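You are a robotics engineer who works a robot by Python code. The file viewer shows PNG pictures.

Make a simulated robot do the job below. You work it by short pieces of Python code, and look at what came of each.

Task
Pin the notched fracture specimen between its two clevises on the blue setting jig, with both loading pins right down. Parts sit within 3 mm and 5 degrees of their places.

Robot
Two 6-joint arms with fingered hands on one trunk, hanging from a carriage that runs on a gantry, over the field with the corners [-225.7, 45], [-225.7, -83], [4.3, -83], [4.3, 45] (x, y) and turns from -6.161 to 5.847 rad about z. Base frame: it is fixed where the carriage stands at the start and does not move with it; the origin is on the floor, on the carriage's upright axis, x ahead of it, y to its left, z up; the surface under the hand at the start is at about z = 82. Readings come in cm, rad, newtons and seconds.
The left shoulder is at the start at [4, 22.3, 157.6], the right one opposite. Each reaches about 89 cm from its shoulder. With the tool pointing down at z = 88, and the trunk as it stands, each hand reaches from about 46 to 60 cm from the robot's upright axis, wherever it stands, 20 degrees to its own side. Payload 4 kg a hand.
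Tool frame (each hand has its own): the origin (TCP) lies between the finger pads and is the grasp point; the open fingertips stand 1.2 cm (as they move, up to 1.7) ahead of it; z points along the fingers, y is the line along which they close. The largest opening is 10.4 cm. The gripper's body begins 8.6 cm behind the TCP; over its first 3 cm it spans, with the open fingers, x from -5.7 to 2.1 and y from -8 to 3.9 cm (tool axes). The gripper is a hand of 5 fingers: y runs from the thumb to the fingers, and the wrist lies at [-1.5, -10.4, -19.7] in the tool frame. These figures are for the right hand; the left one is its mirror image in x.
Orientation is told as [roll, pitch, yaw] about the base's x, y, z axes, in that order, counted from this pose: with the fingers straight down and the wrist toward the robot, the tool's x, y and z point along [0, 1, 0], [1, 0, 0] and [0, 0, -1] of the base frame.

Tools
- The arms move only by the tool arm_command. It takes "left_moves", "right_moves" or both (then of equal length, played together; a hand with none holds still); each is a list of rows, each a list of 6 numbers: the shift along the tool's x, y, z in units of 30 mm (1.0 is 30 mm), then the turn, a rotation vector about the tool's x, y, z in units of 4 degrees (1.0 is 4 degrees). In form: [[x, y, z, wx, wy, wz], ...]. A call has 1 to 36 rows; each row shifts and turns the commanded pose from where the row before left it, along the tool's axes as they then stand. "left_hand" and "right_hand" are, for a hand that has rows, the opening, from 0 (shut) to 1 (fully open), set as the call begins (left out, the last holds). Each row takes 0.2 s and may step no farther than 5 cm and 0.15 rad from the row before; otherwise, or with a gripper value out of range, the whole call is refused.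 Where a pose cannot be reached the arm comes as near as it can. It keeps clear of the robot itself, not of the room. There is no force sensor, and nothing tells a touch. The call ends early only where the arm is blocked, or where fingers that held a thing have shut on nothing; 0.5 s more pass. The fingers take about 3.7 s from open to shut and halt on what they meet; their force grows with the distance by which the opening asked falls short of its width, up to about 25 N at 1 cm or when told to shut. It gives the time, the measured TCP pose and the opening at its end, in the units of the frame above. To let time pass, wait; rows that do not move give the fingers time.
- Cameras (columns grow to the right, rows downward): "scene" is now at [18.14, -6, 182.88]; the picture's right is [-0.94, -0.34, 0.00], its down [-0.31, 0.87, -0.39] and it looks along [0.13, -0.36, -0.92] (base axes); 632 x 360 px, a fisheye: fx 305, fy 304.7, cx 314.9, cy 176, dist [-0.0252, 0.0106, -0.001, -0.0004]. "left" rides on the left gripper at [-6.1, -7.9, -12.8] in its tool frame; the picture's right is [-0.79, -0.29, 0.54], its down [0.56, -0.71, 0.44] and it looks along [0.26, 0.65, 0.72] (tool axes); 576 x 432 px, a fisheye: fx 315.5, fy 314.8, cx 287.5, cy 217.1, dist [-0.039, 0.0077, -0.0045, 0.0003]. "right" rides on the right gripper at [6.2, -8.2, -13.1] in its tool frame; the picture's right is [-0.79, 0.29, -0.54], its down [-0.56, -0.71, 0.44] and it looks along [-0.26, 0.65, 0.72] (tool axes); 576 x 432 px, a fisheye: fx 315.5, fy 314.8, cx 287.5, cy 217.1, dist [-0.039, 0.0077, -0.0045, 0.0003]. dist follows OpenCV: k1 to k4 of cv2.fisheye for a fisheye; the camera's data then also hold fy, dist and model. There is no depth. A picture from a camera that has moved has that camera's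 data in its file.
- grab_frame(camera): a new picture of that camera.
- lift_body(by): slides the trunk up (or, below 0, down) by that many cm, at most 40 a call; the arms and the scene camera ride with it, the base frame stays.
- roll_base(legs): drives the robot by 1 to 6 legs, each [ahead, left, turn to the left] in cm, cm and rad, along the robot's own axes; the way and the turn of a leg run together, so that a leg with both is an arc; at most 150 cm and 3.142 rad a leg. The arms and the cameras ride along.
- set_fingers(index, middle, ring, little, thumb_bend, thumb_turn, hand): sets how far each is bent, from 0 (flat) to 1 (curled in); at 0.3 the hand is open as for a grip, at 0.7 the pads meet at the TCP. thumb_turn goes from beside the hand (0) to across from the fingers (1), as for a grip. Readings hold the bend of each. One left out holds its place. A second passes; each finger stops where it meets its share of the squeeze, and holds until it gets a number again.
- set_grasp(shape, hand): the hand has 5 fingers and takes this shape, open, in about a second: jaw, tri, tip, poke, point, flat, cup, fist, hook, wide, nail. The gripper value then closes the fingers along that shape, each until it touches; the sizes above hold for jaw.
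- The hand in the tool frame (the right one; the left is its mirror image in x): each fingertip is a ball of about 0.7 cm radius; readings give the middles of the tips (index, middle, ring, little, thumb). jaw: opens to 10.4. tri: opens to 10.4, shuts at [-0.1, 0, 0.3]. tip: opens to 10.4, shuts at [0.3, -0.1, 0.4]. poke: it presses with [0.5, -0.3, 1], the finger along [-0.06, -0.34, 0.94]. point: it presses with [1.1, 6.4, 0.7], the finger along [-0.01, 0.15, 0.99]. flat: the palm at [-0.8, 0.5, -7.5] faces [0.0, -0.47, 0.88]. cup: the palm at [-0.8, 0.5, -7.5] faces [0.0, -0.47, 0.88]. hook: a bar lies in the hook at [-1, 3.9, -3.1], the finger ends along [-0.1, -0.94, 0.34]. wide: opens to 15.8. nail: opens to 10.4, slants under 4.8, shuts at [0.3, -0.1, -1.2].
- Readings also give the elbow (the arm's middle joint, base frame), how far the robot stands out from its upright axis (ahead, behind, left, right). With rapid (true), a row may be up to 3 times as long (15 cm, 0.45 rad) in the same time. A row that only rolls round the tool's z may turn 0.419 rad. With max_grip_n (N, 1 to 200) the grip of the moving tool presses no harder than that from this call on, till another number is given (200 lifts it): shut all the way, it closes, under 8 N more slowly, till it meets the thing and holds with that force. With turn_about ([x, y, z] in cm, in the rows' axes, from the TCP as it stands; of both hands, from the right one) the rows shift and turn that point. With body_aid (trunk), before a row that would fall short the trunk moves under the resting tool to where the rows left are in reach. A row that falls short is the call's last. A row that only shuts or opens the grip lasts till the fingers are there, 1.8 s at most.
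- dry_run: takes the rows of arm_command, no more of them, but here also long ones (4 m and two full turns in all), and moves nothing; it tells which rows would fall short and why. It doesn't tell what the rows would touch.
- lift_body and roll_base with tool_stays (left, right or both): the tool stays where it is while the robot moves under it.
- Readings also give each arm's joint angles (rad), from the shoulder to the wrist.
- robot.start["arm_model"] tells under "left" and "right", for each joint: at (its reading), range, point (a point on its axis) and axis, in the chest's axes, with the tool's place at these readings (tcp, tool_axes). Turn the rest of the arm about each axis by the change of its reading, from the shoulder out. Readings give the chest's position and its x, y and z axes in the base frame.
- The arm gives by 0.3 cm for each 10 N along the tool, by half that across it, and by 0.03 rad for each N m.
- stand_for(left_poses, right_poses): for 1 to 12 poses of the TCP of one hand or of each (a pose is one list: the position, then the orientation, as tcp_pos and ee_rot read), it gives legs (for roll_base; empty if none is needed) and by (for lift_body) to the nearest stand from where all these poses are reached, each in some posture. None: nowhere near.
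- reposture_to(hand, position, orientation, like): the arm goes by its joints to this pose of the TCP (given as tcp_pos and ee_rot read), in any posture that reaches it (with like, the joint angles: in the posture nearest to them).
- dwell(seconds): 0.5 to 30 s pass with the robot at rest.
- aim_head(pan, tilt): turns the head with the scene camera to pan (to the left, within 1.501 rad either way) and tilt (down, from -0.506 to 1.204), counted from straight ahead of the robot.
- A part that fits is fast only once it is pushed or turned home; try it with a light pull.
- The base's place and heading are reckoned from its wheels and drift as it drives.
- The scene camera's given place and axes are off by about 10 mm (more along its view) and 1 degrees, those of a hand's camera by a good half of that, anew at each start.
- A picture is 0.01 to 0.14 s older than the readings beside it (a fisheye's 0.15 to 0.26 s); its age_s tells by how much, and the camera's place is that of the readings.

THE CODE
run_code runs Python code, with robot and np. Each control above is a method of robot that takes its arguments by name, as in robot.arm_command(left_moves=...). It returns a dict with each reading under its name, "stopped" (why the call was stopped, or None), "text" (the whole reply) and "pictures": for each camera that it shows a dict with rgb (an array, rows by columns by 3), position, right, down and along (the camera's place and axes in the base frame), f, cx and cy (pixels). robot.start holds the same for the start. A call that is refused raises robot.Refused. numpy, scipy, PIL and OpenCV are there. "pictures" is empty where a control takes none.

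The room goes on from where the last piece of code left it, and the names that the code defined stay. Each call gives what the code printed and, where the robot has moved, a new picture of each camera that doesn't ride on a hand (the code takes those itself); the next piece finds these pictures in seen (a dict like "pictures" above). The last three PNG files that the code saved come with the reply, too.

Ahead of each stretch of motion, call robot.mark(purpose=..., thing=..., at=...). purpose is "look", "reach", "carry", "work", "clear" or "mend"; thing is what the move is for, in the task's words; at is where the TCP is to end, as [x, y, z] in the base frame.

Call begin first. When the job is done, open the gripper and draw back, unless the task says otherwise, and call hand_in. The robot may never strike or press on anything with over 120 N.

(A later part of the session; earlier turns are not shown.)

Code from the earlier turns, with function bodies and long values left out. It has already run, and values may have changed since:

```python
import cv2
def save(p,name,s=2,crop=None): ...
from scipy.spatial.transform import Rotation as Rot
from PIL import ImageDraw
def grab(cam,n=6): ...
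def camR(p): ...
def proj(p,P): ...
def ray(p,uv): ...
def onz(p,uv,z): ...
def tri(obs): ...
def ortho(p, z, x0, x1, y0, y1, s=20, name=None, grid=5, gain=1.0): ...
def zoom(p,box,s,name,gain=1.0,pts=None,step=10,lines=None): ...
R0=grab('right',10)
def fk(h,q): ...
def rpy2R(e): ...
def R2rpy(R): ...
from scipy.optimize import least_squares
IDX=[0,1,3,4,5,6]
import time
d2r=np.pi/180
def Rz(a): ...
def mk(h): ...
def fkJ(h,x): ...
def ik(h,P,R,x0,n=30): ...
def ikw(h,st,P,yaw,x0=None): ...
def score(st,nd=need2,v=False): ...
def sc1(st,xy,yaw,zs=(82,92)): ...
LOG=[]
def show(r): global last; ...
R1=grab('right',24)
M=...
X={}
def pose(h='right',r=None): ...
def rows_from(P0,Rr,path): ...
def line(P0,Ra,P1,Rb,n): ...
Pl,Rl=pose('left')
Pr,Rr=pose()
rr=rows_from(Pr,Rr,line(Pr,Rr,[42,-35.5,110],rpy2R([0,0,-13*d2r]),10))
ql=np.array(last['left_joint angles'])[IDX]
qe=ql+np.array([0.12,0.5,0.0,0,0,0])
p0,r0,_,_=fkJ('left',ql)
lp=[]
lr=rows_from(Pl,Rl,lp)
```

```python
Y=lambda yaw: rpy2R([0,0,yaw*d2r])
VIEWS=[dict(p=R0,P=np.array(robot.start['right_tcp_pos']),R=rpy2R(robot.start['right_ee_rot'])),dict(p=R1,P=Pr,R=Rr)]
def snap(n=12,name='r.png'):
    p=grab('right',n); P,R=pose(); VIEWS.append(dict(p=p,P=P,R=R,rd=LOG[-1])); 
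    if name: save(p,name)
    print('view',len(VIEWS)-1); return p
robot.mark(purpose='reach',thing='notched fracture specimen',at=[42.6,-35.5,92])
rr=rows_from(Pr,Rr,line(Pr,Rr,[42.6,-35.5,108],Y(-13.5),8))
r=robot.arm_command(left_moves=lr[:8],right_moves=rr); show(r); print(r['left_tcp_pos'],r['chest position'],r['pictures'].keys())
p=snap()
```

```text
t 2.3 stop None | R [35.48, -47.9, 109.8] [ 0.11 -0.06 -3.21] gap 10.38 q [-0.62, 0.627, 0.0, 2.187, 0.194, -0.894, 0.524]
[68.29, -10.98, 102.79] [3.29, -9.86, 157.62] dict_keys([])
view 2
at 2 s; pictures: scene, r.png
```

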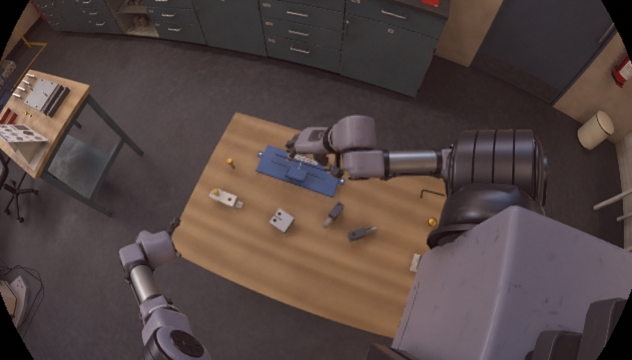

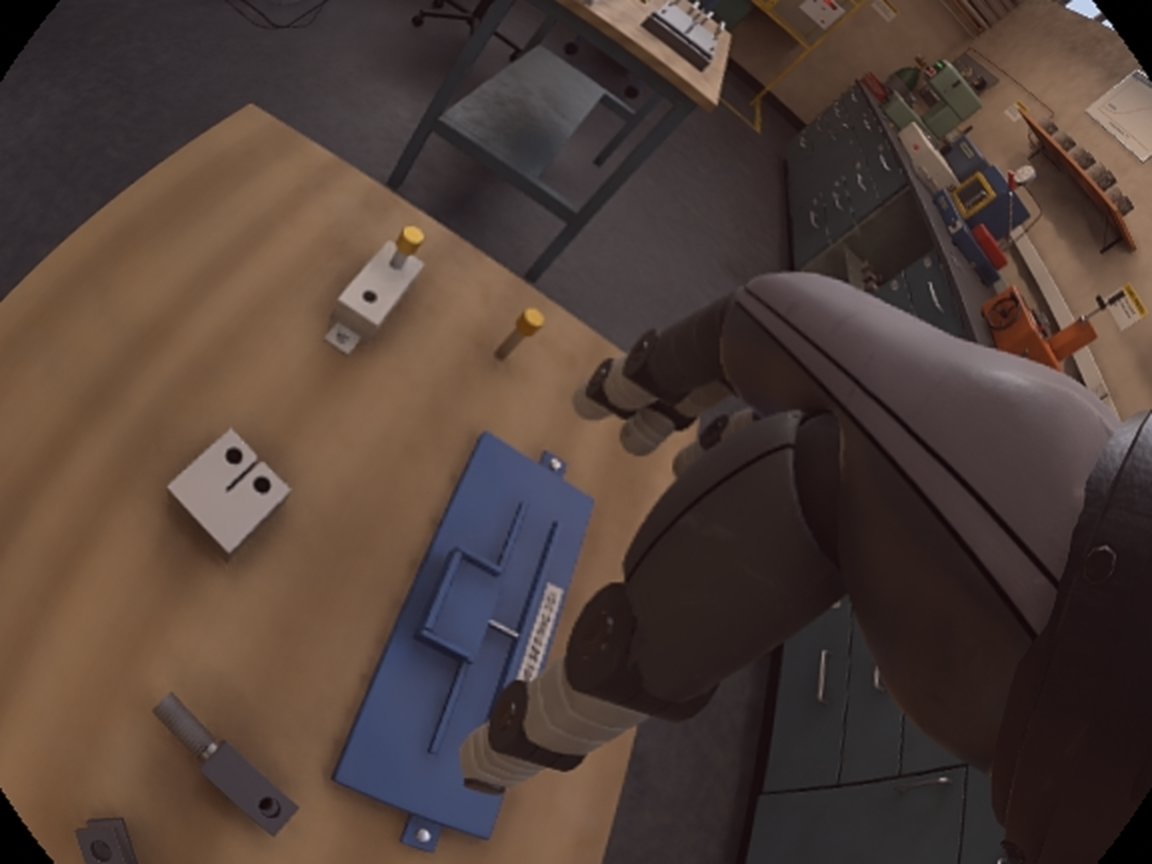

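```python
print(r['text'])
```

```text
time: 2.3
left_tcp_pos: [68.29, -10.98, 102.79]
left_ee_rot: [0.045, -0.018, 0.076]
left_finger_gap: 10.4
left_shape: jaw
left_bend: [0.3, 0.3, 0.3, 0.3, 0.3, 0.98]
left_fingertips: [[-1.09, 5.9, 0.37], [0.95, 5.99, 0.36], [3.08, 5.84, -0.01], [5.51, 5.49, -1.78], [-0.07, -5.9, 0.2]]
left_joint angles: [1.012, -0.298, 0.0, 0.03, 2.379, 0.538, -2.311]
left_elbow: [36.9, 2.26, 142.92]
left hand out of reach, approached as far as the arm can: row 2 (row 2: joint 3 at its end (1 is at the shoulder); short by 1.2 cm and 0.017 rad)
right_tcp_pos: [35.48, -47.9, 109.8]
right_ee_rot: [0.002, -0.001, -0.056]
right_finger_gap: 10.38
right_shape: jaw
right_bend: [0.3, 0.3, 0.3, 0.3, 0.3, 0.98]
right_fingertips: [[1.1, 5.74, 0.33], [-0.98, 5.86, 0.43], [-3.14, 5.85, -0.05], [-5.45, 5.47, -1.77], [-0.07, -5.86, 0.2]]
right_joint angles: [-0.62, 0.627, 0.0, 2.187, 0.194, -0.894, 0.524]
right_elbow: [-6.53, -52.08, 133.28]
left joints allow a turn about the tool's z of: [0.0, -0.175]
right joints allow a turn about the tool's z of: [1.92, -2.269]
trunk travel left (down, up): [-74.9, 5.1]
robot x, y, heading: [3.35, -9.84, -0.001]
stands out: [72.5, 16.9, 29.2, 50.1]
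chest position: [3.29, -9.86, 157.62]
chest axes: [[1.0, -0.0001, 0.0], [0.0001, 1.0, 0.0001], [0.0, -0.0001, 1.0]]
head pan, tilt: [-1.229, 1.173]
at 2 s; pictures: none, as the robot has not moved
```

```python
qe=np.array([0.75,0.05,0.6,2.38,0.54,-2.31])
p,r_,_,_=fkJ('left',qe); tp=p+np.array(last['chest position']); print(tp,R2rpy(r_))
r=robot.reposture_to(hand='left',position=tp.tolist(),orientation=R2rpy(r_).tolist(),like=[qe[0],qe[1],0,*qe[2:]]); show(r); print(r['left_tcp_pos'],r['left_joint angles'],r['chest position'])
def chk(r):
    for l in r['text'].split('\n'):
        if any(w in l for w in ('out of reach','short','block','stopp','nothing','back')): print('!!',l)
def go(path,hand=None,**kw):
    P,R=pose(); rows=rows_from(P,R,path)
    if hand is not None: kw['right_hand']=float(hand)
    r=robot.arm_command(right_moves=rows,**kw); show(r); chk(r); print('  chest',r['chest position'],'err',pose()[0]-path[-1][0]); return r
r=go(line(*pose(),[42.6,-35.5,108],Y(-13.5),5))
p=snap()
```

```text
[ 76.66  18.15 105.5 ] [ 0.13 -0.35  0.37]
t 3.8 stop None | R [35.48, -47.89, 109.78] [ 0.11 -0.06 -3.21] gap 10.38 q [-0.62, 0.625, 0.0, 2.187, 0.194, -0.895, 0.524]
[76.63, 18.22, 105.52] [0.752, 0.051, 0.0, 0.597, 2.382, 0.539, -2.311] [3.29, -9.87, 157.61]
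t 5.3 stop None | R [42.6, -35.54, 108.03] [ -0.23   0.29 -13.69] gap 10.39 q [-0.243, -0.166, 0.0, 2.023, -0.274, -1.141, 0.176]
  chest [3.28, -9.88, 157.61] err [ 0.   -0.04  0.03]
view 3
at 5 s; pictures: scene, r.png
```

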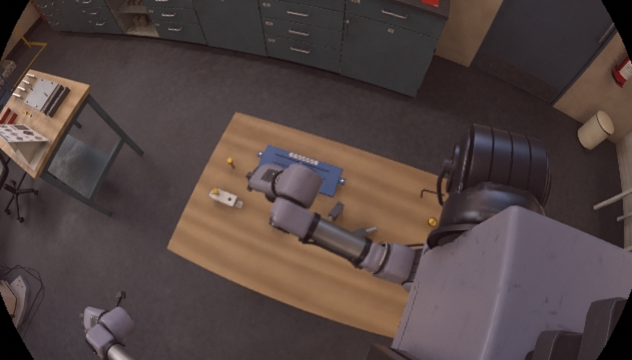

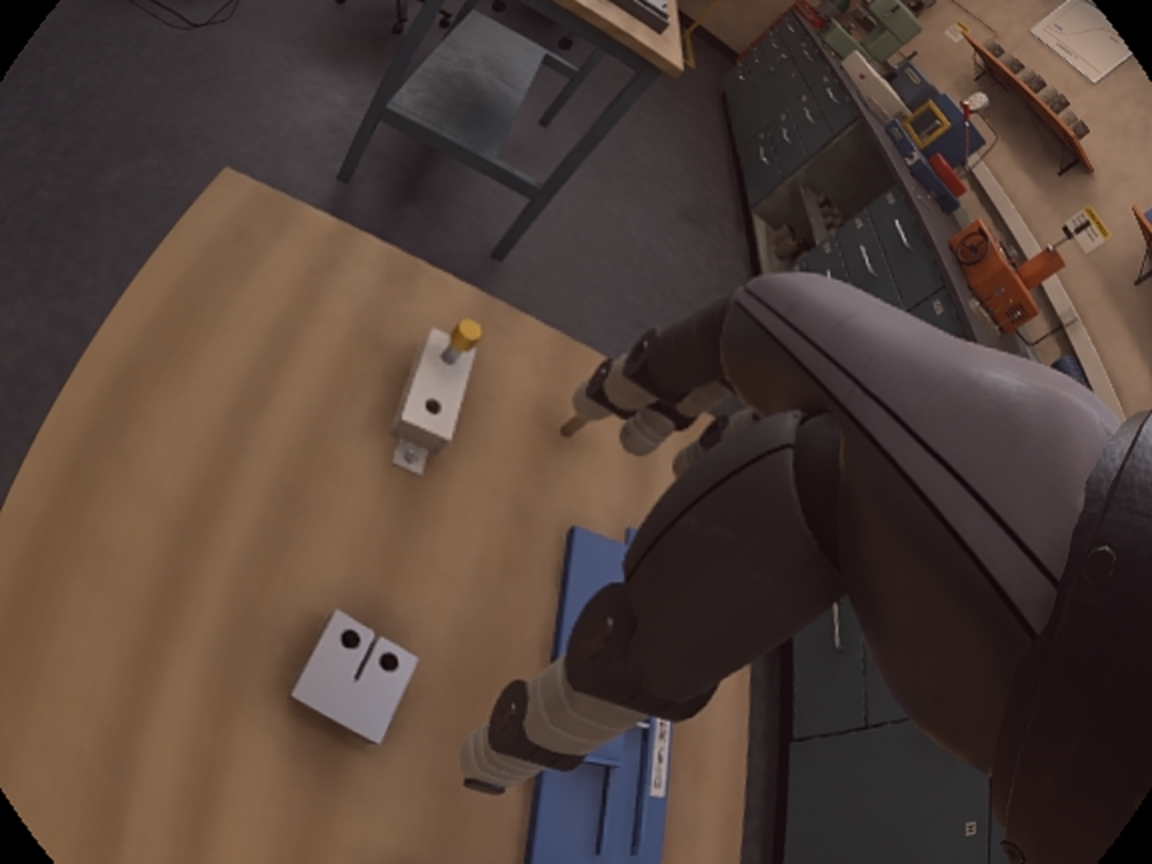

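```python
r=robot.lift_body(by=-16); show(r); chk(r); print(r['chest position'])
r=robot.set_grasp(shape='tri',hand='right'); show(r); print(r['right_fingertips'],r['right_bend'])
p=snap()
```

```text
t 7.8 stop None | R [42.7, -35.38, 92.2] [ -0.11   0.17 -13.69] gap 10.39 q [-0.244, -0.166, 0.0, 2.023, -0.272, -1.14, 0.176]
[3.35, -9.79, 141.6]
t 8.7 stop None | R [42.67, -35.4, 92.17] [ -0.11   0.17 -13.69] gap 10.39 q [-0.244, -0.166, 0.0, 2.021, -0.272, -1.138, 0.176]
[[1.1, 5.74, 0.33], [-0.98, 5.86, 0.43], [-2.61, -0.82, -5.17], [-4.28, -0.96, -5.6], [-0.07, -5.86, 0.2]] [0.3, 0.3, 0.92, 0.93, 0.3, 0.98]
view 4
at 9 s; pictures: scene, r.png
```

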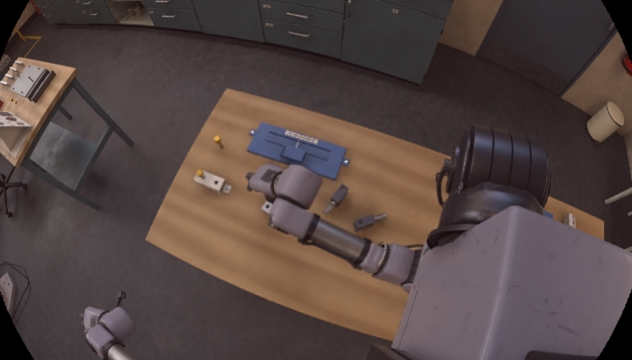

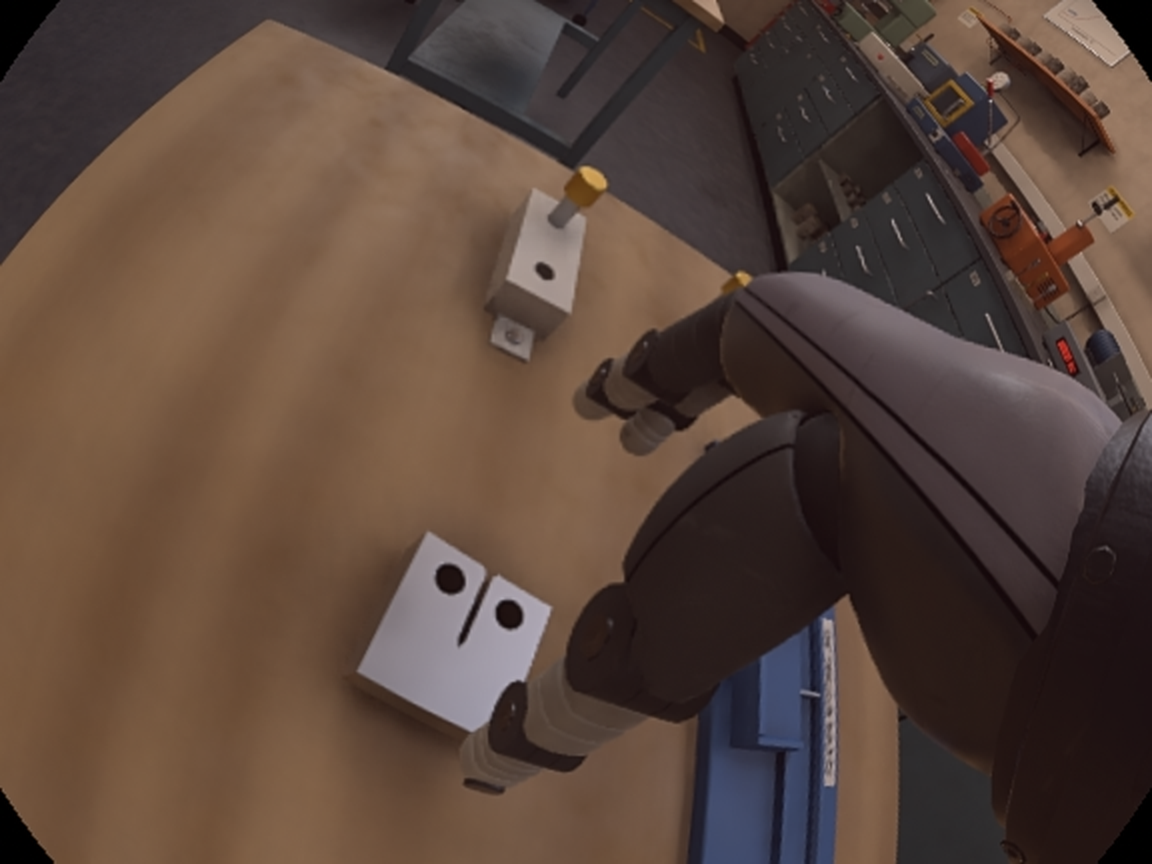

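```python
from scipy.ndimage import map_coordinates, gaussian_filter1d
# nominal camera in tool frame
cs=[(v['R'].T@(v['p']['position']-v['P']),v['R'].T@camR(v['p'])) for v in VIEWS]
for c,m in cs: print(c,Rot.from_matrix(m).as_rotvec()/d2r)
C0=np.mean([c for c,m in cs],0); CR0=Rot.from_matrix([m for c,m in cs]).mean().as_matrix()
rod=lambda w: cv2.Rodrigues(np.array(w,float))[0]
PAR={}; PRI={}
def par(n,v,s): PAR[n]=np.atleast_1d(np.array(v,float)); PRI[n]=(PAR[n].copy(),np.broadcast_to(np.array(s,float),PAR[n].shape).copy())
par('cam',[0]*6,[.4]*3+[.007]*3)
def tool(i,A=None):
    A=A or PAR; v=VIEWS[i]
    if 'Rt' not in v:
        v['Rt']=camR(v['p'])@CR0.T; v['Pt']=v['p']['position']-v['Rt']@C0
    if 'v%d'%i not in PAR: par('v%d'%i,[0]*6,[.06]*3+[.0015]*3)
    e=A['v%d'%i]; return v['Pt']+e[:3],rod(e[3:])@v['Rt']
def cam(i,A=None):
    A=A or PAR; P,R=tool(i,A); c=A['cam']; M=R@rod(c[3:])@CR0; p=dict(VIEWS[i]['p'])
    p['position']=P+R@(C0+c[:3]); p['right'],p['down'],p['along']=M.T; return p
for i in range(len(VIEWS)): tool(i)
par('v0',[0]*6,[.3,.3,.06,.0015,.0015,.005])
def circ(c,r,n=24,ax=2):
    a=np.linspace(0,2*np.pi,n+1); o=np.zeros((n+1,3)); o[:,(ax+1)%3]=r*np.cos(a); o[:,(ax+2)%3]=r*np.sin(a); return o+c
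def ball(p,c,r):
    d=c-p['position']; d/=np.linalg.norm(d); a=np.cross(d,[0,0,1.]); a/=np.linalg.norm(a); b=np.cross(d,a); t=np.linspace(0,2*np.pi,33)[:,None]
    return proj(p,c+r*(a*np.cos(t)+b*np.sin(t)))
def tips(i,r=.7):
    P,R=tool(i); p=cam(i); return [ball(p,P+R@np.array(VIEWS[i]['rd']['right_fingertips'][k]),r) for k in (0,1,4)]
p=cam(4)
zoom(p,(165,170,365,410),5,'a.png',1.4,lines=tips(4))
zoom(p,(340,295,440,432),8,'b.png',1.7)
zoom(cam(2),(195,240,295,385),8,'c.png',1.7)
```

```text
[  6.21  -8.18 -13.22] [-35.03  47.51 140.95]
[  6.29  -8.19 -13.16] [-35.14  47.41 140.93]
[  6.24  -8.22 -13.12] [-34.97  47.47 140.76]
[  6.14  -8.13 -13.13] [-34.98  47.47 140.79]
[  6.15  -8.29 -13.16] [-34.96  47.44 140.78]
at 9 s; pictures: a.png, b.png, c.png
```

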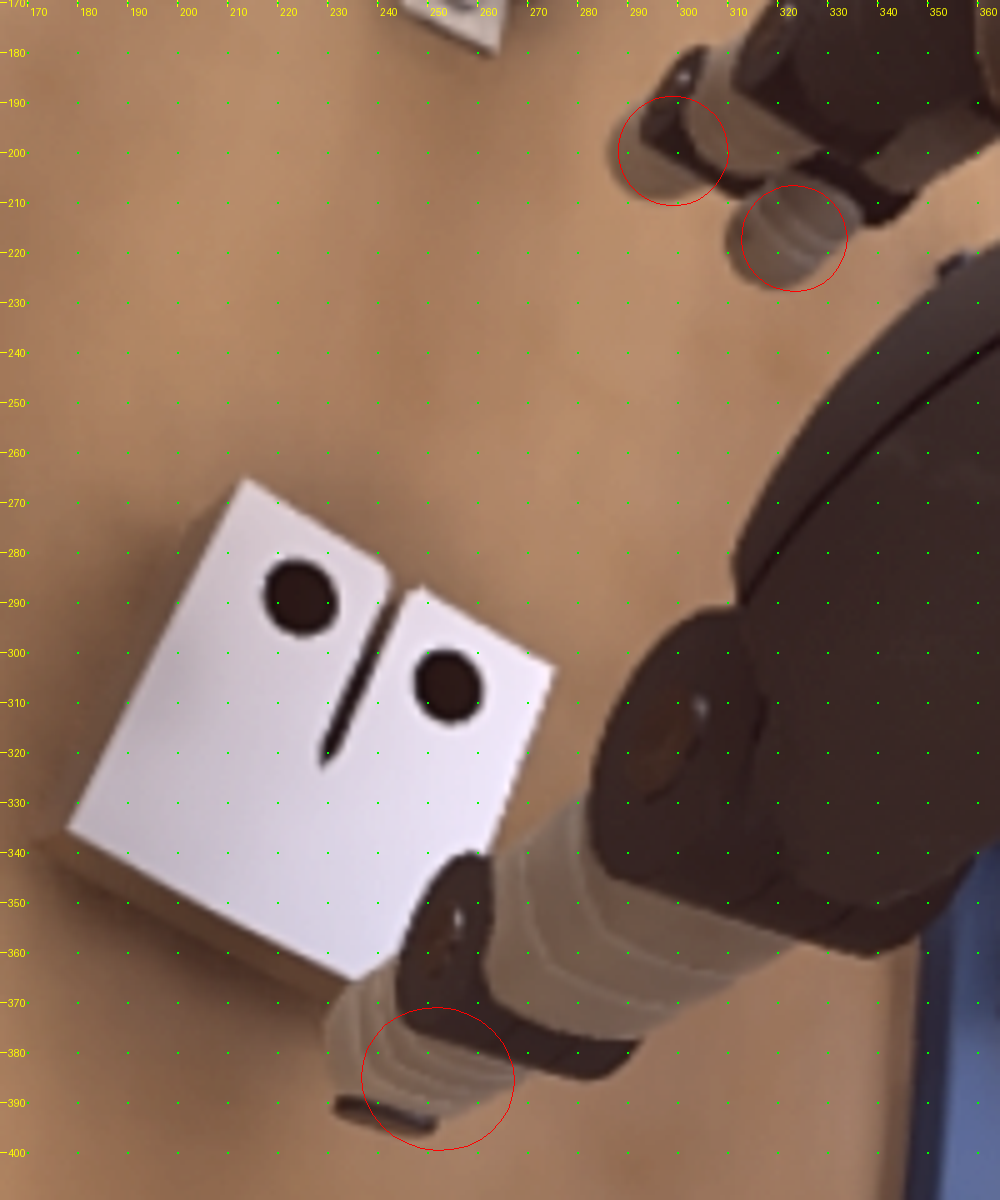

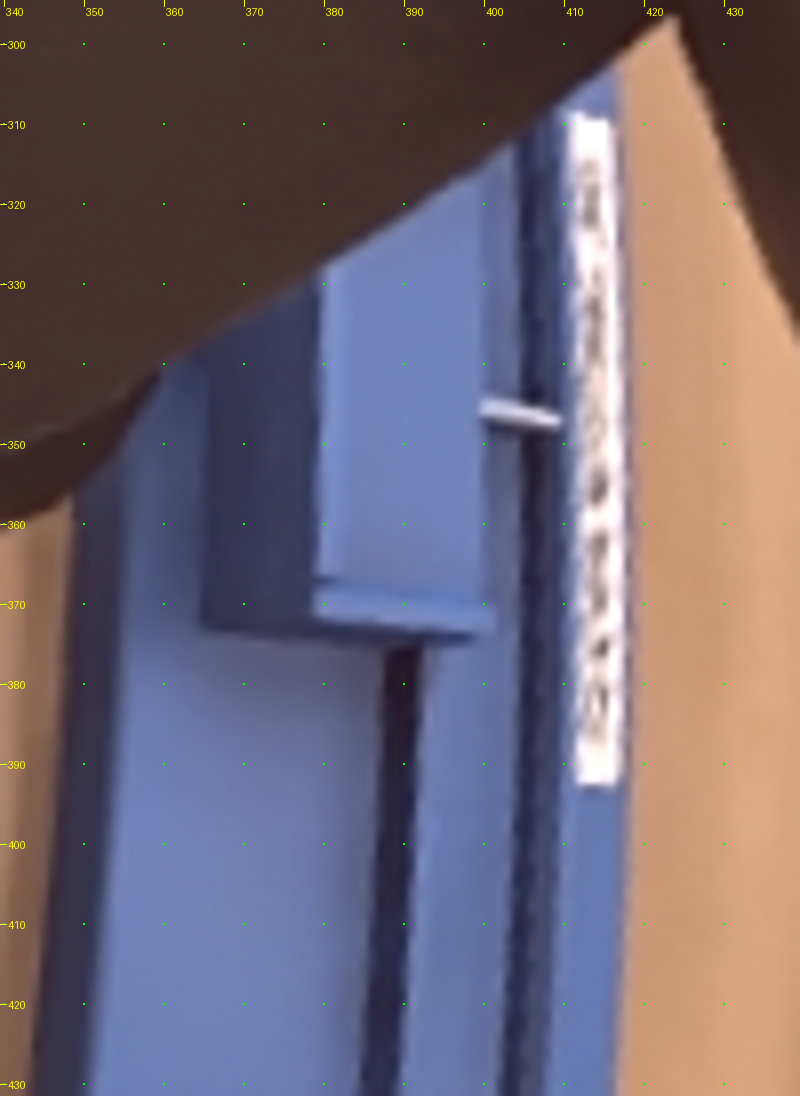

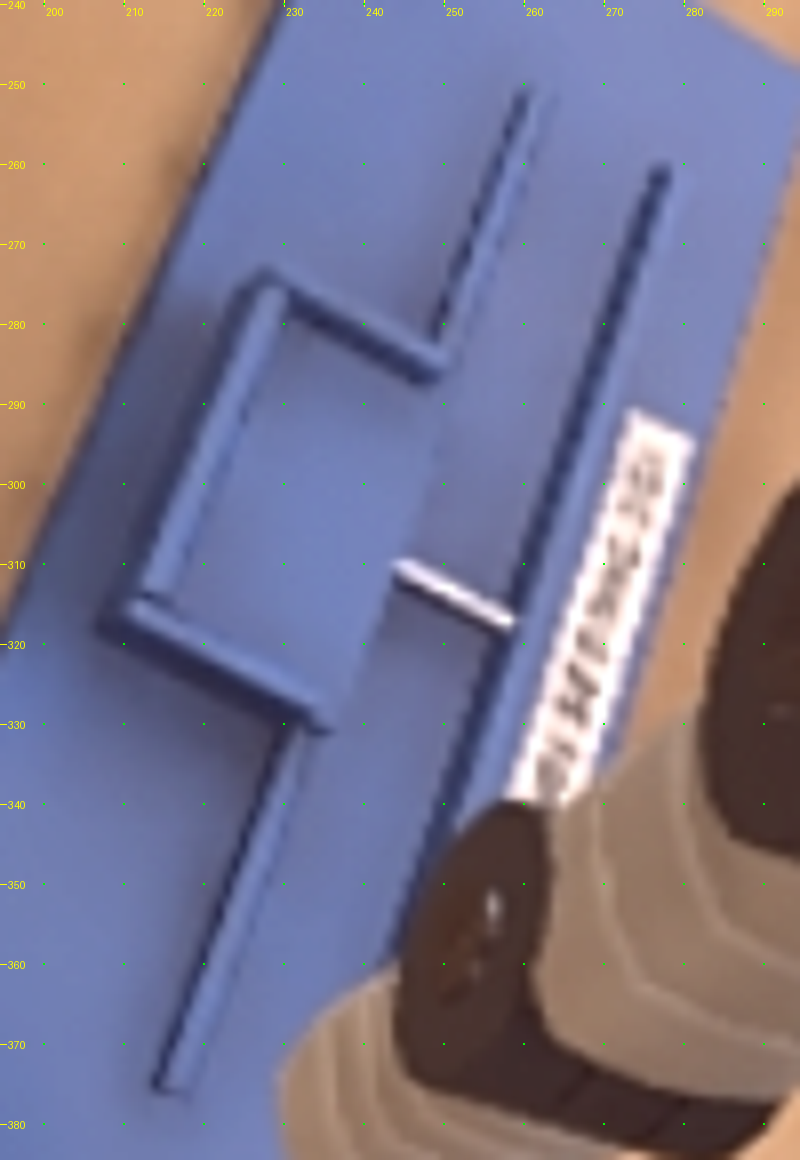

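```python
par('zt',80.5,2)
par('spd',[6.25,6.0,2.5,1.25,2.75,.625],[.3,.3,.4,.2,.2,.1])
par('cld',[5.6,2.5,4.3,1.2,.625,.8,3.3],[.5,.3,.6,.2,.1,.2,.4])
par('hod',[9,4,3,2.5,.6],[1,1,1,.5,.2])
par('jd',[30.4,12,1.0],[2,2,.5])
par('sp',[42.6,-35.5,-13.6*d2r],[2,2,.2]); par('A',[25.4,-46.3,-108.6*d2r],[2,2,.2]); par('B',[17.7,-38.2,37*d2r],[2,2,.2])
par('ho',[65.5,-36,0],[2,2,.2]); par('jig',[44,-55.8,0],[2,2,.2])
def boxE(x0,x1,y0,y1,z0,z1,top=True,bot=True,vert=True):
    c=[(x0,y0),(x1,y0),(x1,y1),(x0,y1)]; E=[]
    for k in range(4):
        a,b=c[k],c[(k+1)%4]
        if top:E.append(('l',(*a,z1),(*b,z1)))
        if bot:E.append(('l',(*a,z0),(*b,z0)))
        if vert:E.append(('l',(*a,z0),(*a,z1)))
    return E
def geo_sp(A):
    L,W,T,ho,hs,hr=A['spd']; b=(-L/2,L/2,-W/2,W/2,0,T)
    return boxE(*b)+[('c',(L/2-ho,s*hs/2,T),hr) for s in (1,-1)],[b]
def geo_cl(A):
    L,W,H,ho,hr,e,sl=A['cld']
    bs=[(ho-L,ho,-W/2,W/2,H-e,H),(ho-L,ho,-W/2,W/2,0,e),(ho-L,ho-sl,-W/2,W/2,0,H)]
    E=boxE(ho-L,ho,-W/2,W/2,0,H,vert=False)+[('c',(0,0,H),hr)]+boxE(ho-sl,ho,-W/2,W/2,e,H-e,vert=False)
    for s in (1,-1):
        y=s*W/2; E+=[('l',(ho-L,y,0),(ho-L,y,H)),('l',(ho-sl,y,e),(ho-sl,y,H-e)),('l',(ho,y,0),(ho,y,e)),('l',(ho,y,H-e),(ho,y,H))]
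    return E,bs
def geo_ho(A):
    L,W,H,h,r=A['hod']; b=(-L/2,L/2,-W/2,W/2,0,H)
    return boxE(*b,bot=False,vert=False)+[('c',(-h,0,H),r)],[b,(h-1,h+1,-1,1,H,H+4.2)]
def geo_jig(A):
    L,W,T=A['jd']; b=(-L/2,L/2,-W/2,W/2,0,T); return boxE(*b),[b]
GEO={'sp':geo_sp,'A':geo_cl,'B':geo_cl,'ho':geo_ho,'jig':geo_jig}
def opose(n,i,A=None):
    A=A or PAR; a=A[n]
    if '@' in n:   # held: pose in tool frame
        P,R=tool(i,A); return P+R@a[:3],R@rod(a[3:])@HELD[n]
    if '#' in n:   # free pose
        return a[:3],Rot.from_euler('xyz',a[3:]).as_matrix()
    c,s=np.cos(a[2]),np.sin(a[2])
    return np.array([a[0],a[1],A['zt'][0]]),np.array([[c,-s,0],[s,c,0],[0,0,1]])
HELD={}
import re
def geo(n,A=None): return GEO[re.split('[@#.]',n)[0]](A or PAR)
def ept(e,t):
    t=np.asarray(t)[:,None]
    if e[0]=='l': return np.array(e[1])*(1-t)+np.array(e[2])*t
    return np.array(e[1])+e[2]*np.hstack([np.cos(2*np.pi*t),np.sin(2*np.pi*t),0*t])
def solve(resf,free,loss='soft_l1',nf=25):
    sz=[len(PAR[n]) for n in free]; x0=np.concatenate([PAR[n] for n in free]); m=np.concatenate([PRI[n][0] for n in free]); sg=np.concatenate([PRI[n][1] for n in free])
    def un(x):
        A=dict(PAR); k=0
        for n,s in zip(free,sz): A[n]=x[k:k+s]; k+=s
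        return A
    def f(x):
        r=resf(un(x)); return np.r_[r,(x-m)/sg]
    s=least_squares(f,x0,x_scale=sg,max_nfev=nf); PAR.update({k:v.copy() for k,v in un(s.x).items()})
    sd=np.sqrt(np.diag(np.linalg.inv(s.jac.T@s.jac))); global SD; SD={n:un(sd)[n] for n in free}; return s
h2=lambda U,V:((U-.5)/2,(V-.5)/2)
def spP(k):
    def f(A):
        L,W,T,ho,hs,hr=A['spd']; return {'h1':(L/2-ho,hs/2,T),'h2':(L/2-ho,-hs/2,T),'c1':(-L/2,W/2,T),'c2':(-L/2,-W/2,T),'c3':(L/2,-W/2,T),'c4':(L/2,W/2,T),'c2b':(-L/2,-W/2,0)}[k]
    return f
PO=[]
for k in ('h1','h2','c1','c2','c3','c4','c2b'):
    for i in (0,1): PO.append((i,'sp',spP(k),M['sp '+k][i]))
for i,l in {2:[h2(234,456),h2(261.5,485),h2(167,487),h2(229,552),h2(290,491),h2(231,428)],3:[h2(350.5,638.5),h2(388.5,662),h2(291,695),h2(378,743),h2(418,657),h2(336,610)],4:[(224.7,288.8),(254.2,306.8),(177.6,335),(235.5,365.8),(275.5,302.8),(213.5,264.8)]}.items():
    for k,uv in zip(('h1','h2','c1','c2','c3','c4'),l): PO.append((i,'sp',spP(k),uv))
for i,uv in enumerate([*M['hh'],h2(370,296.5),h2(433,407),h2(544.5,270.5)]): PO.append((i,'ho',lambda A:(-A['hod'][3],0,A['hod'][2]),uv))
jc=lambda a,b:(lambda A:(a*A['jd'][0]/2,b*A['jd'][1]/2,A['jd'][2]))
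for i,a,b,uv in [(1,1,1,h2(468,396)),(1,1,-1,h2(572,468)),(1,-1,1,h2(286,714)),(1,-1,-1,h2(438,792)),(2,1,1,h2(485,432)),(2,1,-1,h2(594,501)),(2,-1,1,h2(335,777)),(2,-1,-1,h2(489,838)),(3,1,1,h2(574,526)),(0,1,1,(284,216.3)),(0,-1,1,(217,370.5)),(0,-1,-1,(284,401))]: PO.append((i,'jig',jc(a,b),uv))
cc=lambda a,b:(lambda A:(A['cld'][3]-a*A['cld'][0],b*A['cld'][1]/2,A['cld'][2]))
for i in (0,1):
    for k,f in {'A1':cc(1,-1),'A2':cc(1,1),'A3':cc(0,1),'A4':cc(0,-1),'Ah':lambda A:(0,0,A['cld'][2])}.items(): PO.append((i,'A',f,M[k][i]))
    PO.append((i,'B',lambda A:(0,0,A['cld'][2]),M['Bh'][i]))
PO+=[(1,'B',cc(1,1),(20.5,413)),(1,'B',cc(0,1),(11,365))]
def pres(A):
    C={i:cam(i,A) for i in set(o[0] for o in PO)}; out=[]
    for i,n,f,uv in PO:
        P,R=opose(n,i,A); out.append((proj(C[i],P+R@np.array(f(A)))-uv)/.4)
    return np.concatenate(out)
s=solve(pres,list(PAR)); print(np.std(pres(PAR))*.4)
def pp(ns=None):
    with np.printoptions(precision=3):
        for n in ns or SD: print(n,PAR[n],'+-',SD.get(n))
pp()
```

```text
1.0387117251104607
cam [ 0.112 -0.24   0.039  0.021 -0.006  0.002] +- [0.33  0.332 0.392 0.003 0.003 0.005]
v0 [ 0.14   0.121 -0.009  0.    -0.001 -0.005] +- [0.07  0.076 0.048 0.001 0.001 0.002]
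v1 [-0.043  0.001 -0.049 -0.     0.    -0.001] +- [0.051 0.051 0.048 0.001 0.001 0.001]
v2 [ 0.037 -0.061  0.012 -0.001 -0.002 -0.002] +- [0.046 0.047 0.048 0.001 0.001 0.001]
v3 [ 0.156  0.08  -0.006  0.001 -0.003 -0.   ] +- [0.049 0.049 0.054 0.001 0.001 0.001]
v4 [-0.15  -0.024  0.052 -0.     0.006  0.003] +- [0.051 0.052 0.055 0.001 0.001 0.001]
zt [80.441] +- [0.433]
spd [6.312 5.817 2.542 1.248 2.792 0.625] +- [0.036 0.033 0.12  0.023 0.032 0.1  ]
cld [5.488 2.482 5.324 1.245 0.625 0.8   3.3  ] +- [0.044 0.038 0.205 0.033 0.1   0.2   0.4  ]
hod [9.    4.    2.751 2.58  0.6  ] +- [1.    1.    0.172 0.485 0.2  ]
jd [29.929 11.548  0.787] +- [0.153 0.067 0.182]
sp [ 41.407 -35.614  -0.262] +- [0.305 0.317 0.005]
A [ 24.383 -46.087  -1.9  ] +- [0.325 0.347 0.007]
B [ 16.779 -38.124   0.63 ] +- [0.352 0.375 0.014]
ho [ 64.22  -36.169   0.004] +- [0.562 0.57  0.194]
jig [ 42.66  -55.96   -0.012] +- [0.298 0.307 0.005]
at 9 s; pictures: none, as the robot has not moved
```

```python
rr_=pres(PAR).reshape(-1,2)*.4
for o,e in zip(PO,rr_):
    if np.hypot(*e)>1.5: print(o[0],o[1],o[3],e)
PO=[o for o in PO if o[3]!=(235.5,365.8)]
s=solve(pres,list(PAR)); print(np.std(pres(PAR))*.4); pp()
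```

```text
4 sp (224.7, 288.8) [-1.83 -0.88]
4 sp (254.2, 306.8) [-2.45 -0.74]
4 sp (177.6, 335) [-0.97 -2.15]
4 sp (235.5, 365.8) [7.98 3.96]
4 sp (275.5, 302.8) [-3.41 -0.25]
0.27709304098477894
cam [ 0.12  -0.082  0.032  0.003 -0.002 -0.003] +- [0.329 0.333 0.392 0.003 0.003 0.005]
v0 [ 0.173 -0.061 -0.025 -0.     0.    -0.001] +- [0.07  0.076 0.048 0.001 0.001 0.002]
v1 [-0.028  0.02  -0.068  0.     0.001  0.   ] +- [0.051 0.051 0.048 0.001 0.001 0.001]
v2 [ 0.008 -0.044  0.04  -0.001 -0.001 -0.001] +- [0.046 0.046 0.048 0.001 0.001 0.001]
v3 [ 0.007  0.062  0.044  0.001 -0.     0.001] +- [0.049 0.048 0.054 0.001 0.001 0.001]
v4 [ 0.008 -0.036  0.008 -0.    -0.    -0.001] +- [0.051 0.052 0.055 0.001 0.001 0.001]
zt [81.519] +- [0.431]
spd [6.184 5.909 2.466 1.228 2.728 0.625] +- [0.036 0.033 0.114 0.023 0.031 0.1  ]
cld [5.363 2.428 5.073 1.222 0.625 0.8   3.3  ] +- [0.043 0.037 0.201 0.033 0.1   0.2   0.4  ]
hod [9.    4.    2.796 2.567 0.6  ] +- [1.    1.    0.165 0.485 0.2  ]
jd [29.552 11.294  0.765] +- [0.153 0.066 0.177]
sp [ 41.914 -35.516  -0.239] +- [0.305 0.315 0.005]
A [ 25.184 -45.919  -1.894] +- [0.327 0.344 0.007]
B [ 17.718 -38.195   0.639] +- [0.353 0.372 0.014]
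ho [ 64.429 -35.97   -0.001] +- [0.562 0.567 0.194]
jig [ 43.325 -55.48   -0.01 ] +- [0.298 0.305 0.005]
at 9 s; pictures: none, as the robot has not moved
```

```python
def mkmask(polys,grow=3):
    m=np.zeros((432,576),np.uint8)
    for pl_ in polys: cv2.fillPoly(m,[np.round(np.array(pl_)/2).astype(np.int32)],1)
    return cv2.dilate(m,np.ones((2*grow+1,2*grow+1),np.uint8))>0
CORN=[[(0,780),(70,864),(0,864)],[(0,0),(70,0),(0,90)]]
MOPEN=mkmask([[(570,400),(605,355),(650,328),(735,290),(765,270),(830,275),(1060,365),(1152,410),(1152,864),(995,864),(990,775),(900,710),(848,598),(720,680),(700,715),(650,720),(585,760),(500,797),(460,785),(460,740),(492,715),(505,683),(530,680),(565,655),(578,605),(622,578),(630,540),(690,460),(700,440),(690,425),(650,455),(625,450),(615,420),(585,420)]]+CORN)
for v in VIEWS: v['mask']=MOPEN; v['obj']=['sp','A','B','ho','jig']
def occl(C,Pw,i,objs):
    o=np.zeros(len(Pw),bool)
    for n in objs:
        P,R=opose(n,i); c=(C-P)@R; d=(Pw-P)@R-c
        for b in geo(n)[1]:
            lo=np.array(b[0::2])+.015; hi=np.array(b[1::2])-.015
            with np.errstate(divide='ignore',invalid='ignore'):
                t1=(lo-c)/d; t2=(hi-c)/d
            tn=np.minimum(t1,t2).max(1); tf=np.maximum(t1,t2).min(1); o|=(tn<tf)&(tn<1)&(tf>0)
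    return o
def wpt(e,t,P,R,C):
    if e[0]=='s':  # cylinder silhouette along local z: ('s',z0,z1,r,side)
        c=(C-P)@R; d=np.hypot(c[0],c[1]); a=np.arctan2(c[1],c[0])+e[4]*np.arccos(e[3]/d); x,y=e[3]*np.cos(a),e[3]*np.sin(a)
        e=('l',(x,y,e[1]),(x,y,e[2]))
    if e[0]=='h':  # near half circle
        c=(C-P)@R; a=np.arctan2(c[1],c[0])/2/np.pi; return ept(('c',e[1],e[2]),a+(np.asarray(t)-.5)*.42)@R.T+P
    return ept(e,t)@R.T+P
def findedges(i,n,rng=2.5,thr=4,sep=2.5):
    v=VIEWS[i]; p=cam(i); P,R=opose(n,i); img=v['p']['rgb'].astype(np.float32); E=geo(n)[0]; out=[]; S=[]
    for k,e in enumerate(E):
        uv=proj(p,wpt(e,np.linspace(0,1,9),P,R,p['position'])); L=np.linalg.norm(np.diff(uv,axis=0),axis=1).sum(); m=int(min(L/1.0,400))
        if m<4: continue
        t=(np.arange(m)+.5)/m; W=wpt(e,t,P,R,p['position']); uv=proj(p,W); d=proj(p,wpt(e,t+1e-3,P,R,p['position']))-uv; d/=np.linalg.norm(d,axis=1)[:,None]; nr=np.stack([-d[:,1],d[:,0]],1)
        ok=(uv[:,0]>5)&(uv[:,0]<570)&(uv[:,1]>5)&(uv[:,1]<426)&(((W-p['position'])@p['along'])>0)
        ui=np.clip(np.round(uv).astype(int),0,[575,431]); ok&=~v['mask'][ui[:,1],ui[:,0]]; ok&=~occl(p['position'],W,i,v['obj'])
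        if ok.any(): S.append((k,t[ok],uv[ok],nr[ok]))
    from scipy.spatial import cKDTree
    for j,(k,t,uv,nr) in enumerate(S):
        oth=[s[2] for jj,s in enumerate(S) if jj!=j]
        ok=cKDTree(np.vstack(oth)).query(uv)[0]>sep if oth else np.ones(len(t),bool)
        st=max(2,len(t)//25); ok&=np.arange(len(t))%st==0
        if not ok.any(): continue
        t,uv,nr=t[ok],uv[ok],nr[ok]; ss=np.arange(-rng-1.5,rng+1.51,.25); tg=np.stack([nr[:,1],-nr[:,0]],1); pr_=0
        for a in (-1,0,1):
            q=(uv[:,None]+ss[None,:,None]*nr[:,None]+a*(.5 if E[k][0] in 'ch' else 1)*tg[:,None]).astype(np.float32); pr_=pr_+cv2.remap(img,q[...,0],q[...,1],cv2.INTER_CUBIC)/3
        g=np.linalg.norm(gaussian_filter1d(pr_,2,axis=1,order=1,mode='nearest'),axis=2)*4; g=g[:,5:-5]; s2=ss[5:-5]
        lm=np.zeros_like(g); lm[:,1:-1]=g[:,1:-1]*((g[:,1:-1]>=g[:,:-2])&(g[:,1:-1]>g[:,2:])); a=(lm*np.exp(-.5*(s2/rng)**2)).argmax(1); r_=np.arange(len(t)); good=lm[r_,a]>thr; a=np.clip(a,1,len(s2)-2)
        off=s2[a]+.25*.5*(g[r_,a-1]-g[r_,a+1])/(g[r_,a-1]-2*g[r_,a]+g[r_,a+1]-1e-9)
        if good.any(): out.append((i,n,k,t[good],(uv+off[:,None]*nr)[good],nr[good]))
    return out,S
def eres(EO,A,sig=.7,raw=False):
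    C={}; G={}; O={}; out=[]
    for i,n,k,t,uv,nr in EO:
        if i not in C: C[i]=cam(i,A)
        if n not in G: G[n]=geo(n,A)[0]
        if (n,i) not in O: O[n,i]=opose(n,i,A)
        out.append((i,wpt(G[n][k],t,*O[n,i],C[i]['position']),uv,nr))
    r=np.concatenate([((proj(C[i],np.vstack([o[1] for o in out if o[0]==i]))-np.vstack([o[2] for o in out if o[0]==i]))*np.vstack([o[3] for o in out if o[0]==i])).sum(1) for i in C])
    if raw: return r
    return np.sign(r)*np.sqrt(np.log1p((r/.5)**2))*.5/sig
def camR(p):
    M=np.stack([p['right'],p['down'],p['along']],1); return 1.5*M-.5*M@M.T@M
EXTRA=[]
def fit(views,free,rngs=(2.5,1.5),objs=None,extra=True):
    global EO
    for rng in rngs:
        EO=[o for i in views for n in VIEWS[i]['obj'] if (objs is None or n in objs) for o in findedges(i,n,rng)[0]]
        solve(lambda A:np.concatenate([eres(EO,A)]+([np.atleast_1d(f(A)) for f in EXTRA] if extra else [])),free,nf=12)
    r=eres(EO,PAR,raw=True); print('edges',len(r),'mad',np.round(np.median(abs(r)),3))
def overlay(i,box,s,name,gain=1.5,objs=None,tp=False):
    im=zoom(VIEWS[i]['p'],box,s,None,gain,lines=tips(i) if tp else None,step=20); d=ImageDraw.Draw(im)
    for n in objs or VIEWS[i]['obj']:
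        for k,t,uv,nr in findedges(i,n)[1]:
            for u,v in uv:
                U,V=(u-box[0]+.5)*s,(v-box[1]+.5)*s; d.rectangle([U-.6,V-.6,U+.6,V+.6],fill='red')
    im.save(name)
t=time.time(); fit(range(5),list(PAR)); pp(); print(time.time()-t)
overlay(1,(0,90,300,432),4,'a.png'); overlay(4,(160,70,440,432),4,'b.png',tp=True)
```

```text
edges 1532 mad 0.098
cam [ 0.274 -0.16   0.032 -0.001 -0.01  -0.005] +- [0.325 0.321 0.392 0.002 0.002 0.004]
v0 [ 0.133 -0.039 -0.06  -0.     0.001 -0.001] +- [0.063 0.069 0.043 0.001 0.001 0.001]
v1 [-0.031  0.01  -0.034  0.001  0.001  0.001] +- [0.049 0.049 0.042 0.001 0.001 0.001]
v2 [-0.003 -0.04   0.034 -0.001 -0.001 -0.001] +- [0.042 0.043 0.039 0.001 0.001 0.001]
v3 [0.004 0.111 0.033 0.001 0.    0.002] +- [0.046 0.045 0.048 0.001 0.001 0.001]
v4 [ 0.027 -0.079  0.027 -0.001 -0.001 -0.002] +- [0.048 0.047 0.054 0.001 0.001 0.001]
zt [81.51] +- [0.414]
spd [6.219 5.964 2.495 1.235 2.736 0.597] +- [0.027 0.025 0.048 0.014 0.022 0.007]
cld [5.424 2.453 5.063 1.244 0.616 0.8   3.3  ] +- [0.038 0.022 0.119 0.026 0.011 0.2   0.4  ]
hod [8.945 3.977 2.856 2.382 0.588] +- [0.065 0.022 0.077 0.039 0.018]
jd [30.094 11.312  1.025] +- [1.792 0.044 0.024]
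sp [ 41.961 -35.619  -0.236] +- [0.295 0.305 0.005]
A [ 25.237 -46.088  -1.888] +- [0.309 0.335 0.007]
B [ 17.763 -38.331   0.644] +- [0.333 0.361 0.01 ]
ho [ 64.356 -36.032  -0.008] +- [0.283 0.276 0.006]
jig [ 43.278 -55.621  -0.005] +- [0.92  0.291 0.005]
2.7072319984436035
at 9 s; pictures: a.png, b.png
```

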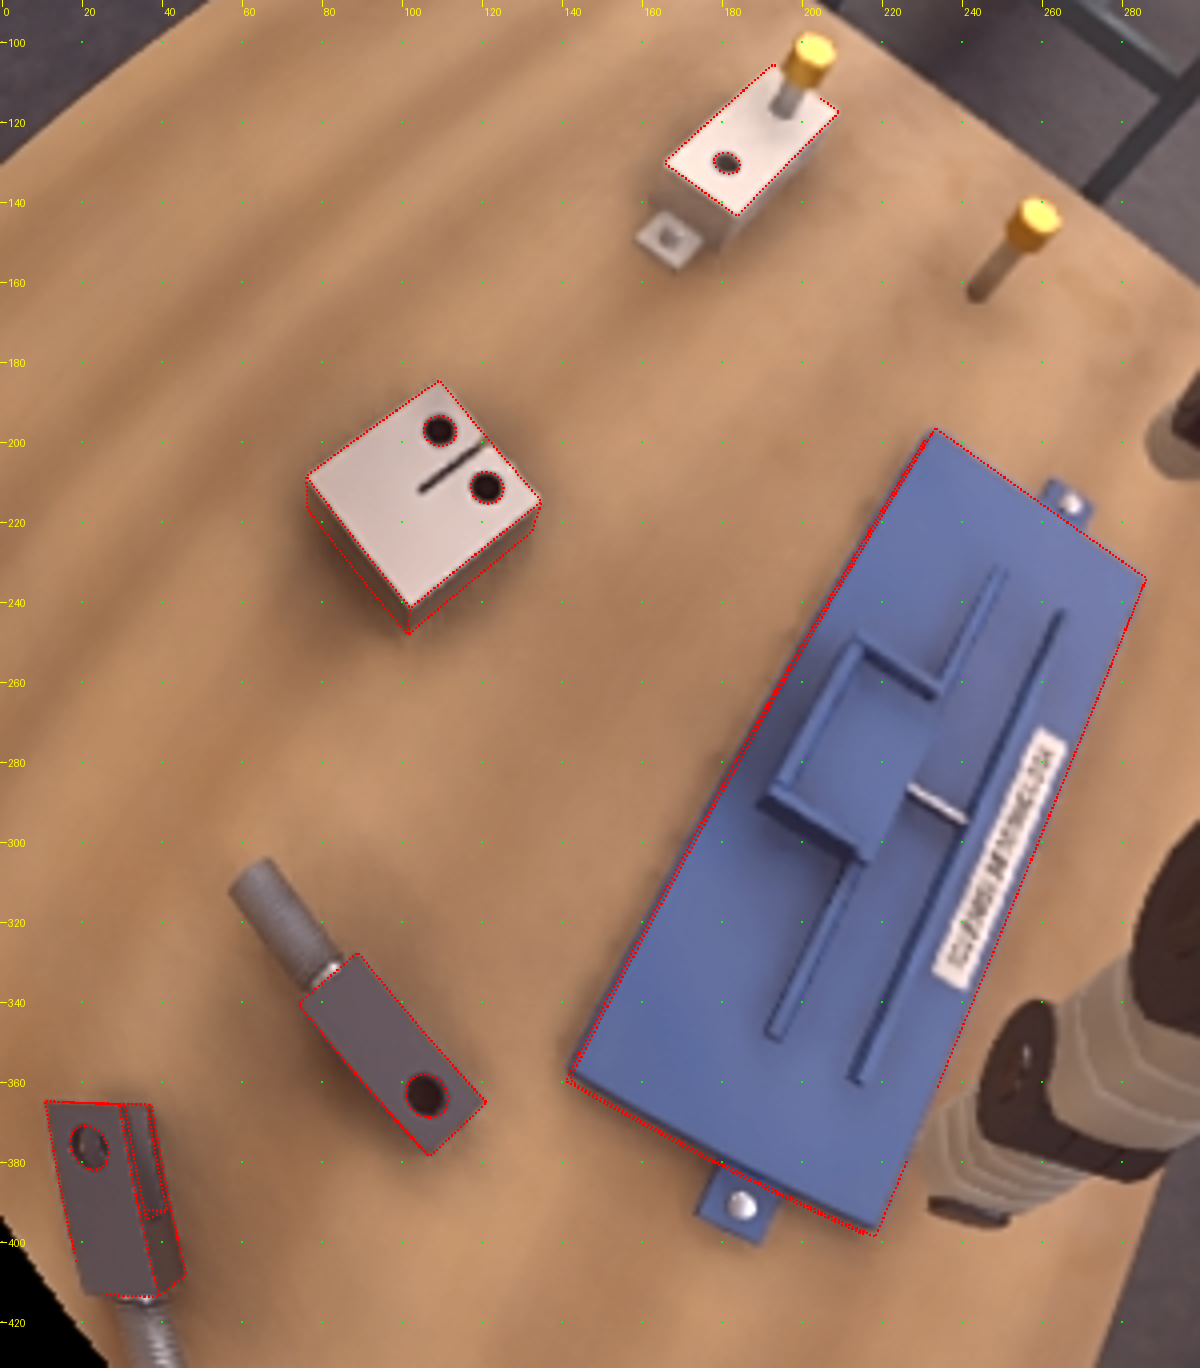

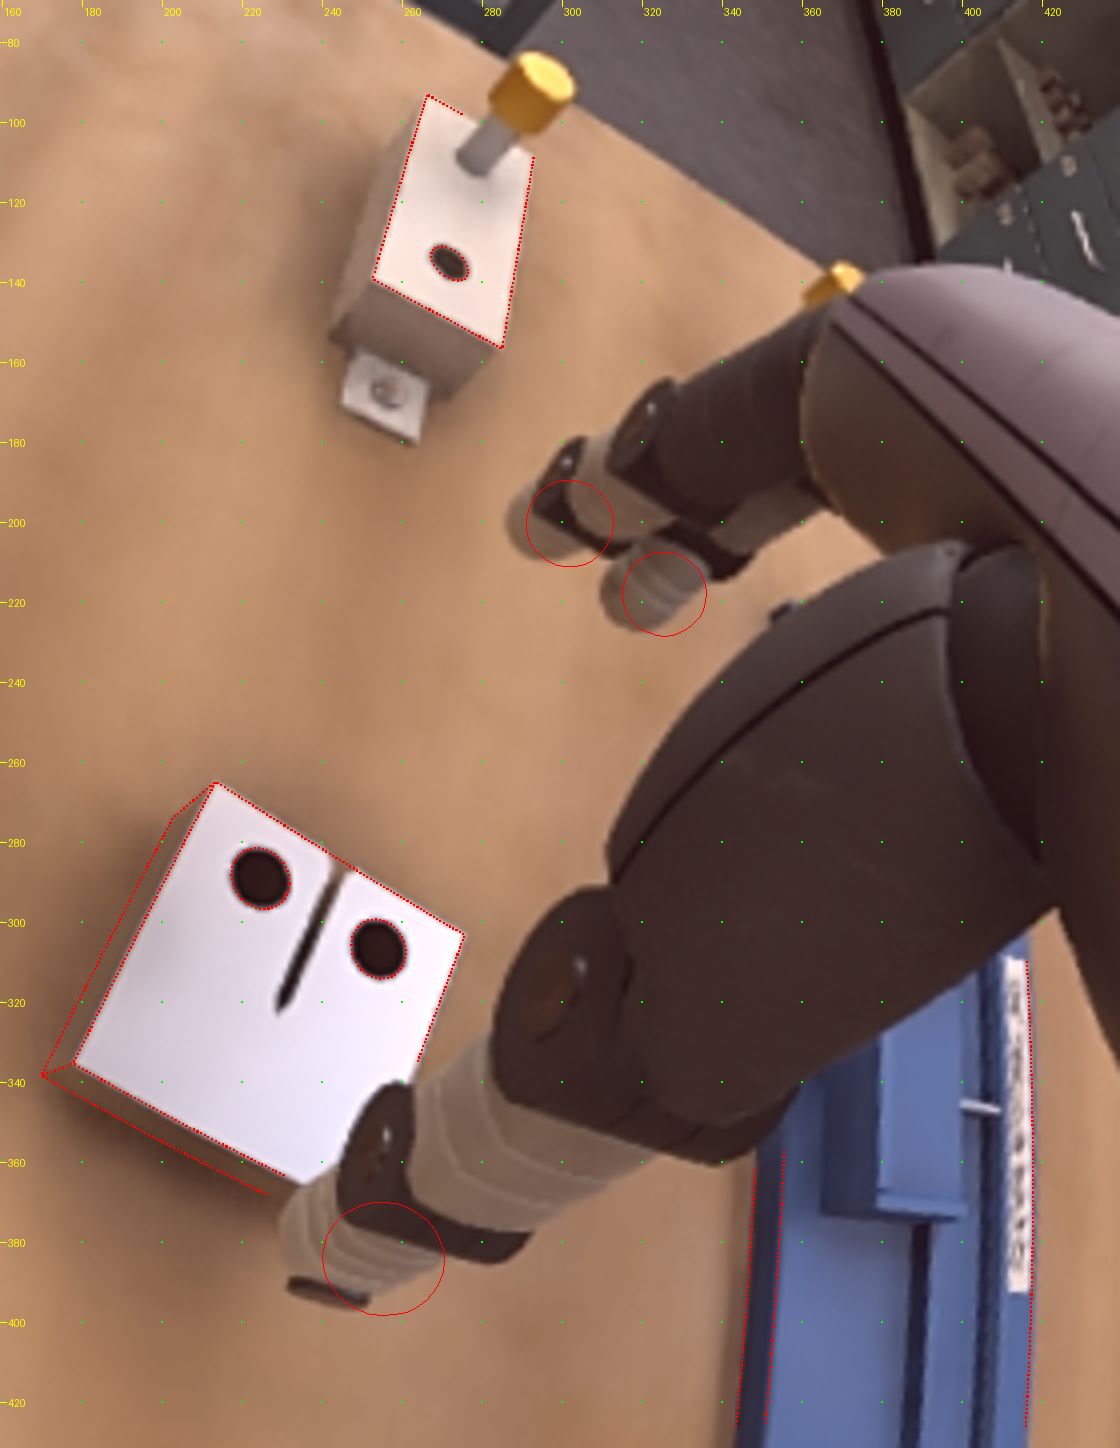

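```python
TO=[(4,0,(296.7,199),1.5),(4,1,(319.8,216.8),1.5),(4,4,(245,379),3)]
def tipres(A):
    o=[]
    for i,k,uv,s in TO:
        P,R=tool(i,A); o.append((proj(cam(i,A),P+R@np.array(VIEWS[i]['rd']['right_fingertips'][k]))-uv)/s)
    return np.concatenate(o)
EXTRA=[tipres,lambda A:pres(A)*.5]
fit(range(5),list(PAR),(3,2,1.5)); pp(); print(tipres(PAR))
C=[cam(i) for i in range(5)]
J={'nest -x back outer bottom':[(1,(188.3,290.7)),(2,(206.5,317.8)),(4,(364.5,373.3)),(0,(254.5,307.5))],
'nest -x back outer top':[(1,(191.5,287.8)),(2,(210,316)),(4,(378.6,371.3))],
'stop near':[(1,(226.5,286)),(2,(244,309.8)),(4,(399.5,345.4))],'stop far':[(1,(241.3,295)),(2,(258.7,317.6)),(4,(409.7,347))]}
for k,o in J.items(): print(k,*tri([(C[i],uv) for i,uv in o]))
overlay(4,(160,250,300,410),7,'b.png',tp=True)
z=PAR['zt'][0]+1
ortho(C[1],z+1.9,37,50,-60,-50,90,'a.png',1,1.7); ortho(C[2],z+1.9,37,50,-60,-50,90,'c.png',1,1.7)
```

```text
edges 1544 mad 0.099
cam [-0.074 -0.259 -0.243 -0.001 -0.009 -0.008] +- [0.104 0.153 0.167 0.002 0.002 0.004]
v0 [ 0.103 -0.066 -0.061 -0.     0.001 -0.001] +- [0.053 0.063 0.042 0.001 0.001 0.001]
v1 [-0.036  0.008 -0.042  0.001  0.001  0.001] +- [0.047 0.048 0.041 0.001 0.001 0.001]
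v2 [-0.007 -0.038  0.034 -0.001 -0.001 -0.001] +- [0.041 0.042 0.039 0.001 0.001 0.001]
v3 [ 0.001  0.108  0.035  0.001 -0.     0.002] +- [0.045 0.044 0.047 0.001 0.001 0.001]
v4 [ 0.041 -0.075  0.033 -0.001 -0.001 -0.002] +- [0.047 0.046 0.052 0.001 0.001 0.001]
zt [81.829] +- [0.175]
spd [6.215 5.956 2.479 1.235 2.734 0.596] +- [0.023 0.022 0.044 0.013 0.021 0.007]
cld [5.405 2.447 5.077 1.238 0.615 0.8   3.3  ] +- [0.034 0.019 0.112 0.024 0.011 0.2   0.4  ]
hod [8.949 3.974 2.854 2.384 0.588] +- [0.062 0.021 0.073 0.037 0.018]
jd [29.652 11.315  1.024] +- [0.105 0.04  0.024]
sp [ 41.835 -35.885  -0.233] +- [0.134 0.115 0.004]
A [ 25.153 -46.397  -1.885] +- [0.146 0.132 0.006]
B [ 17.663 -38.684   0.647] +- [0.159 0.153 0.009]
ho [ 64.218 -36.229  -0.005] +- [0.155 0.131 0.005]
jig [ 43.4   -55.851  -0.003] +- [0.151 0.12  0.004]
[-0.31 -0.    0.09 -0.13  0.78  0.42]
nest -x back outer bottom [ 39.8  -51.39  83.12] [array([0. , 0.1]), array([-0.2,  0.6]), array([ 0.5, -0.8]), array([-0.2, -0.2])]
nest -x back outer top [ 39.72 -51.27  85.04] [array([-0.1, -0.3]), array([0.2, 0.3]), array([-0.1,  0. ])]
stop near [ 43.07 -55.62  84.31] [array([-0. , -0.2]), array([0.1, 0.3]), array([-0., -0.])]
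stop far [ 43.26 -58.29  83.84] [array([-0.1,  0.1]), array([ 0.1, -0.1]), array([ 0., -0.])]
at 9 s; pictures: b.png, a.png, c.png
```

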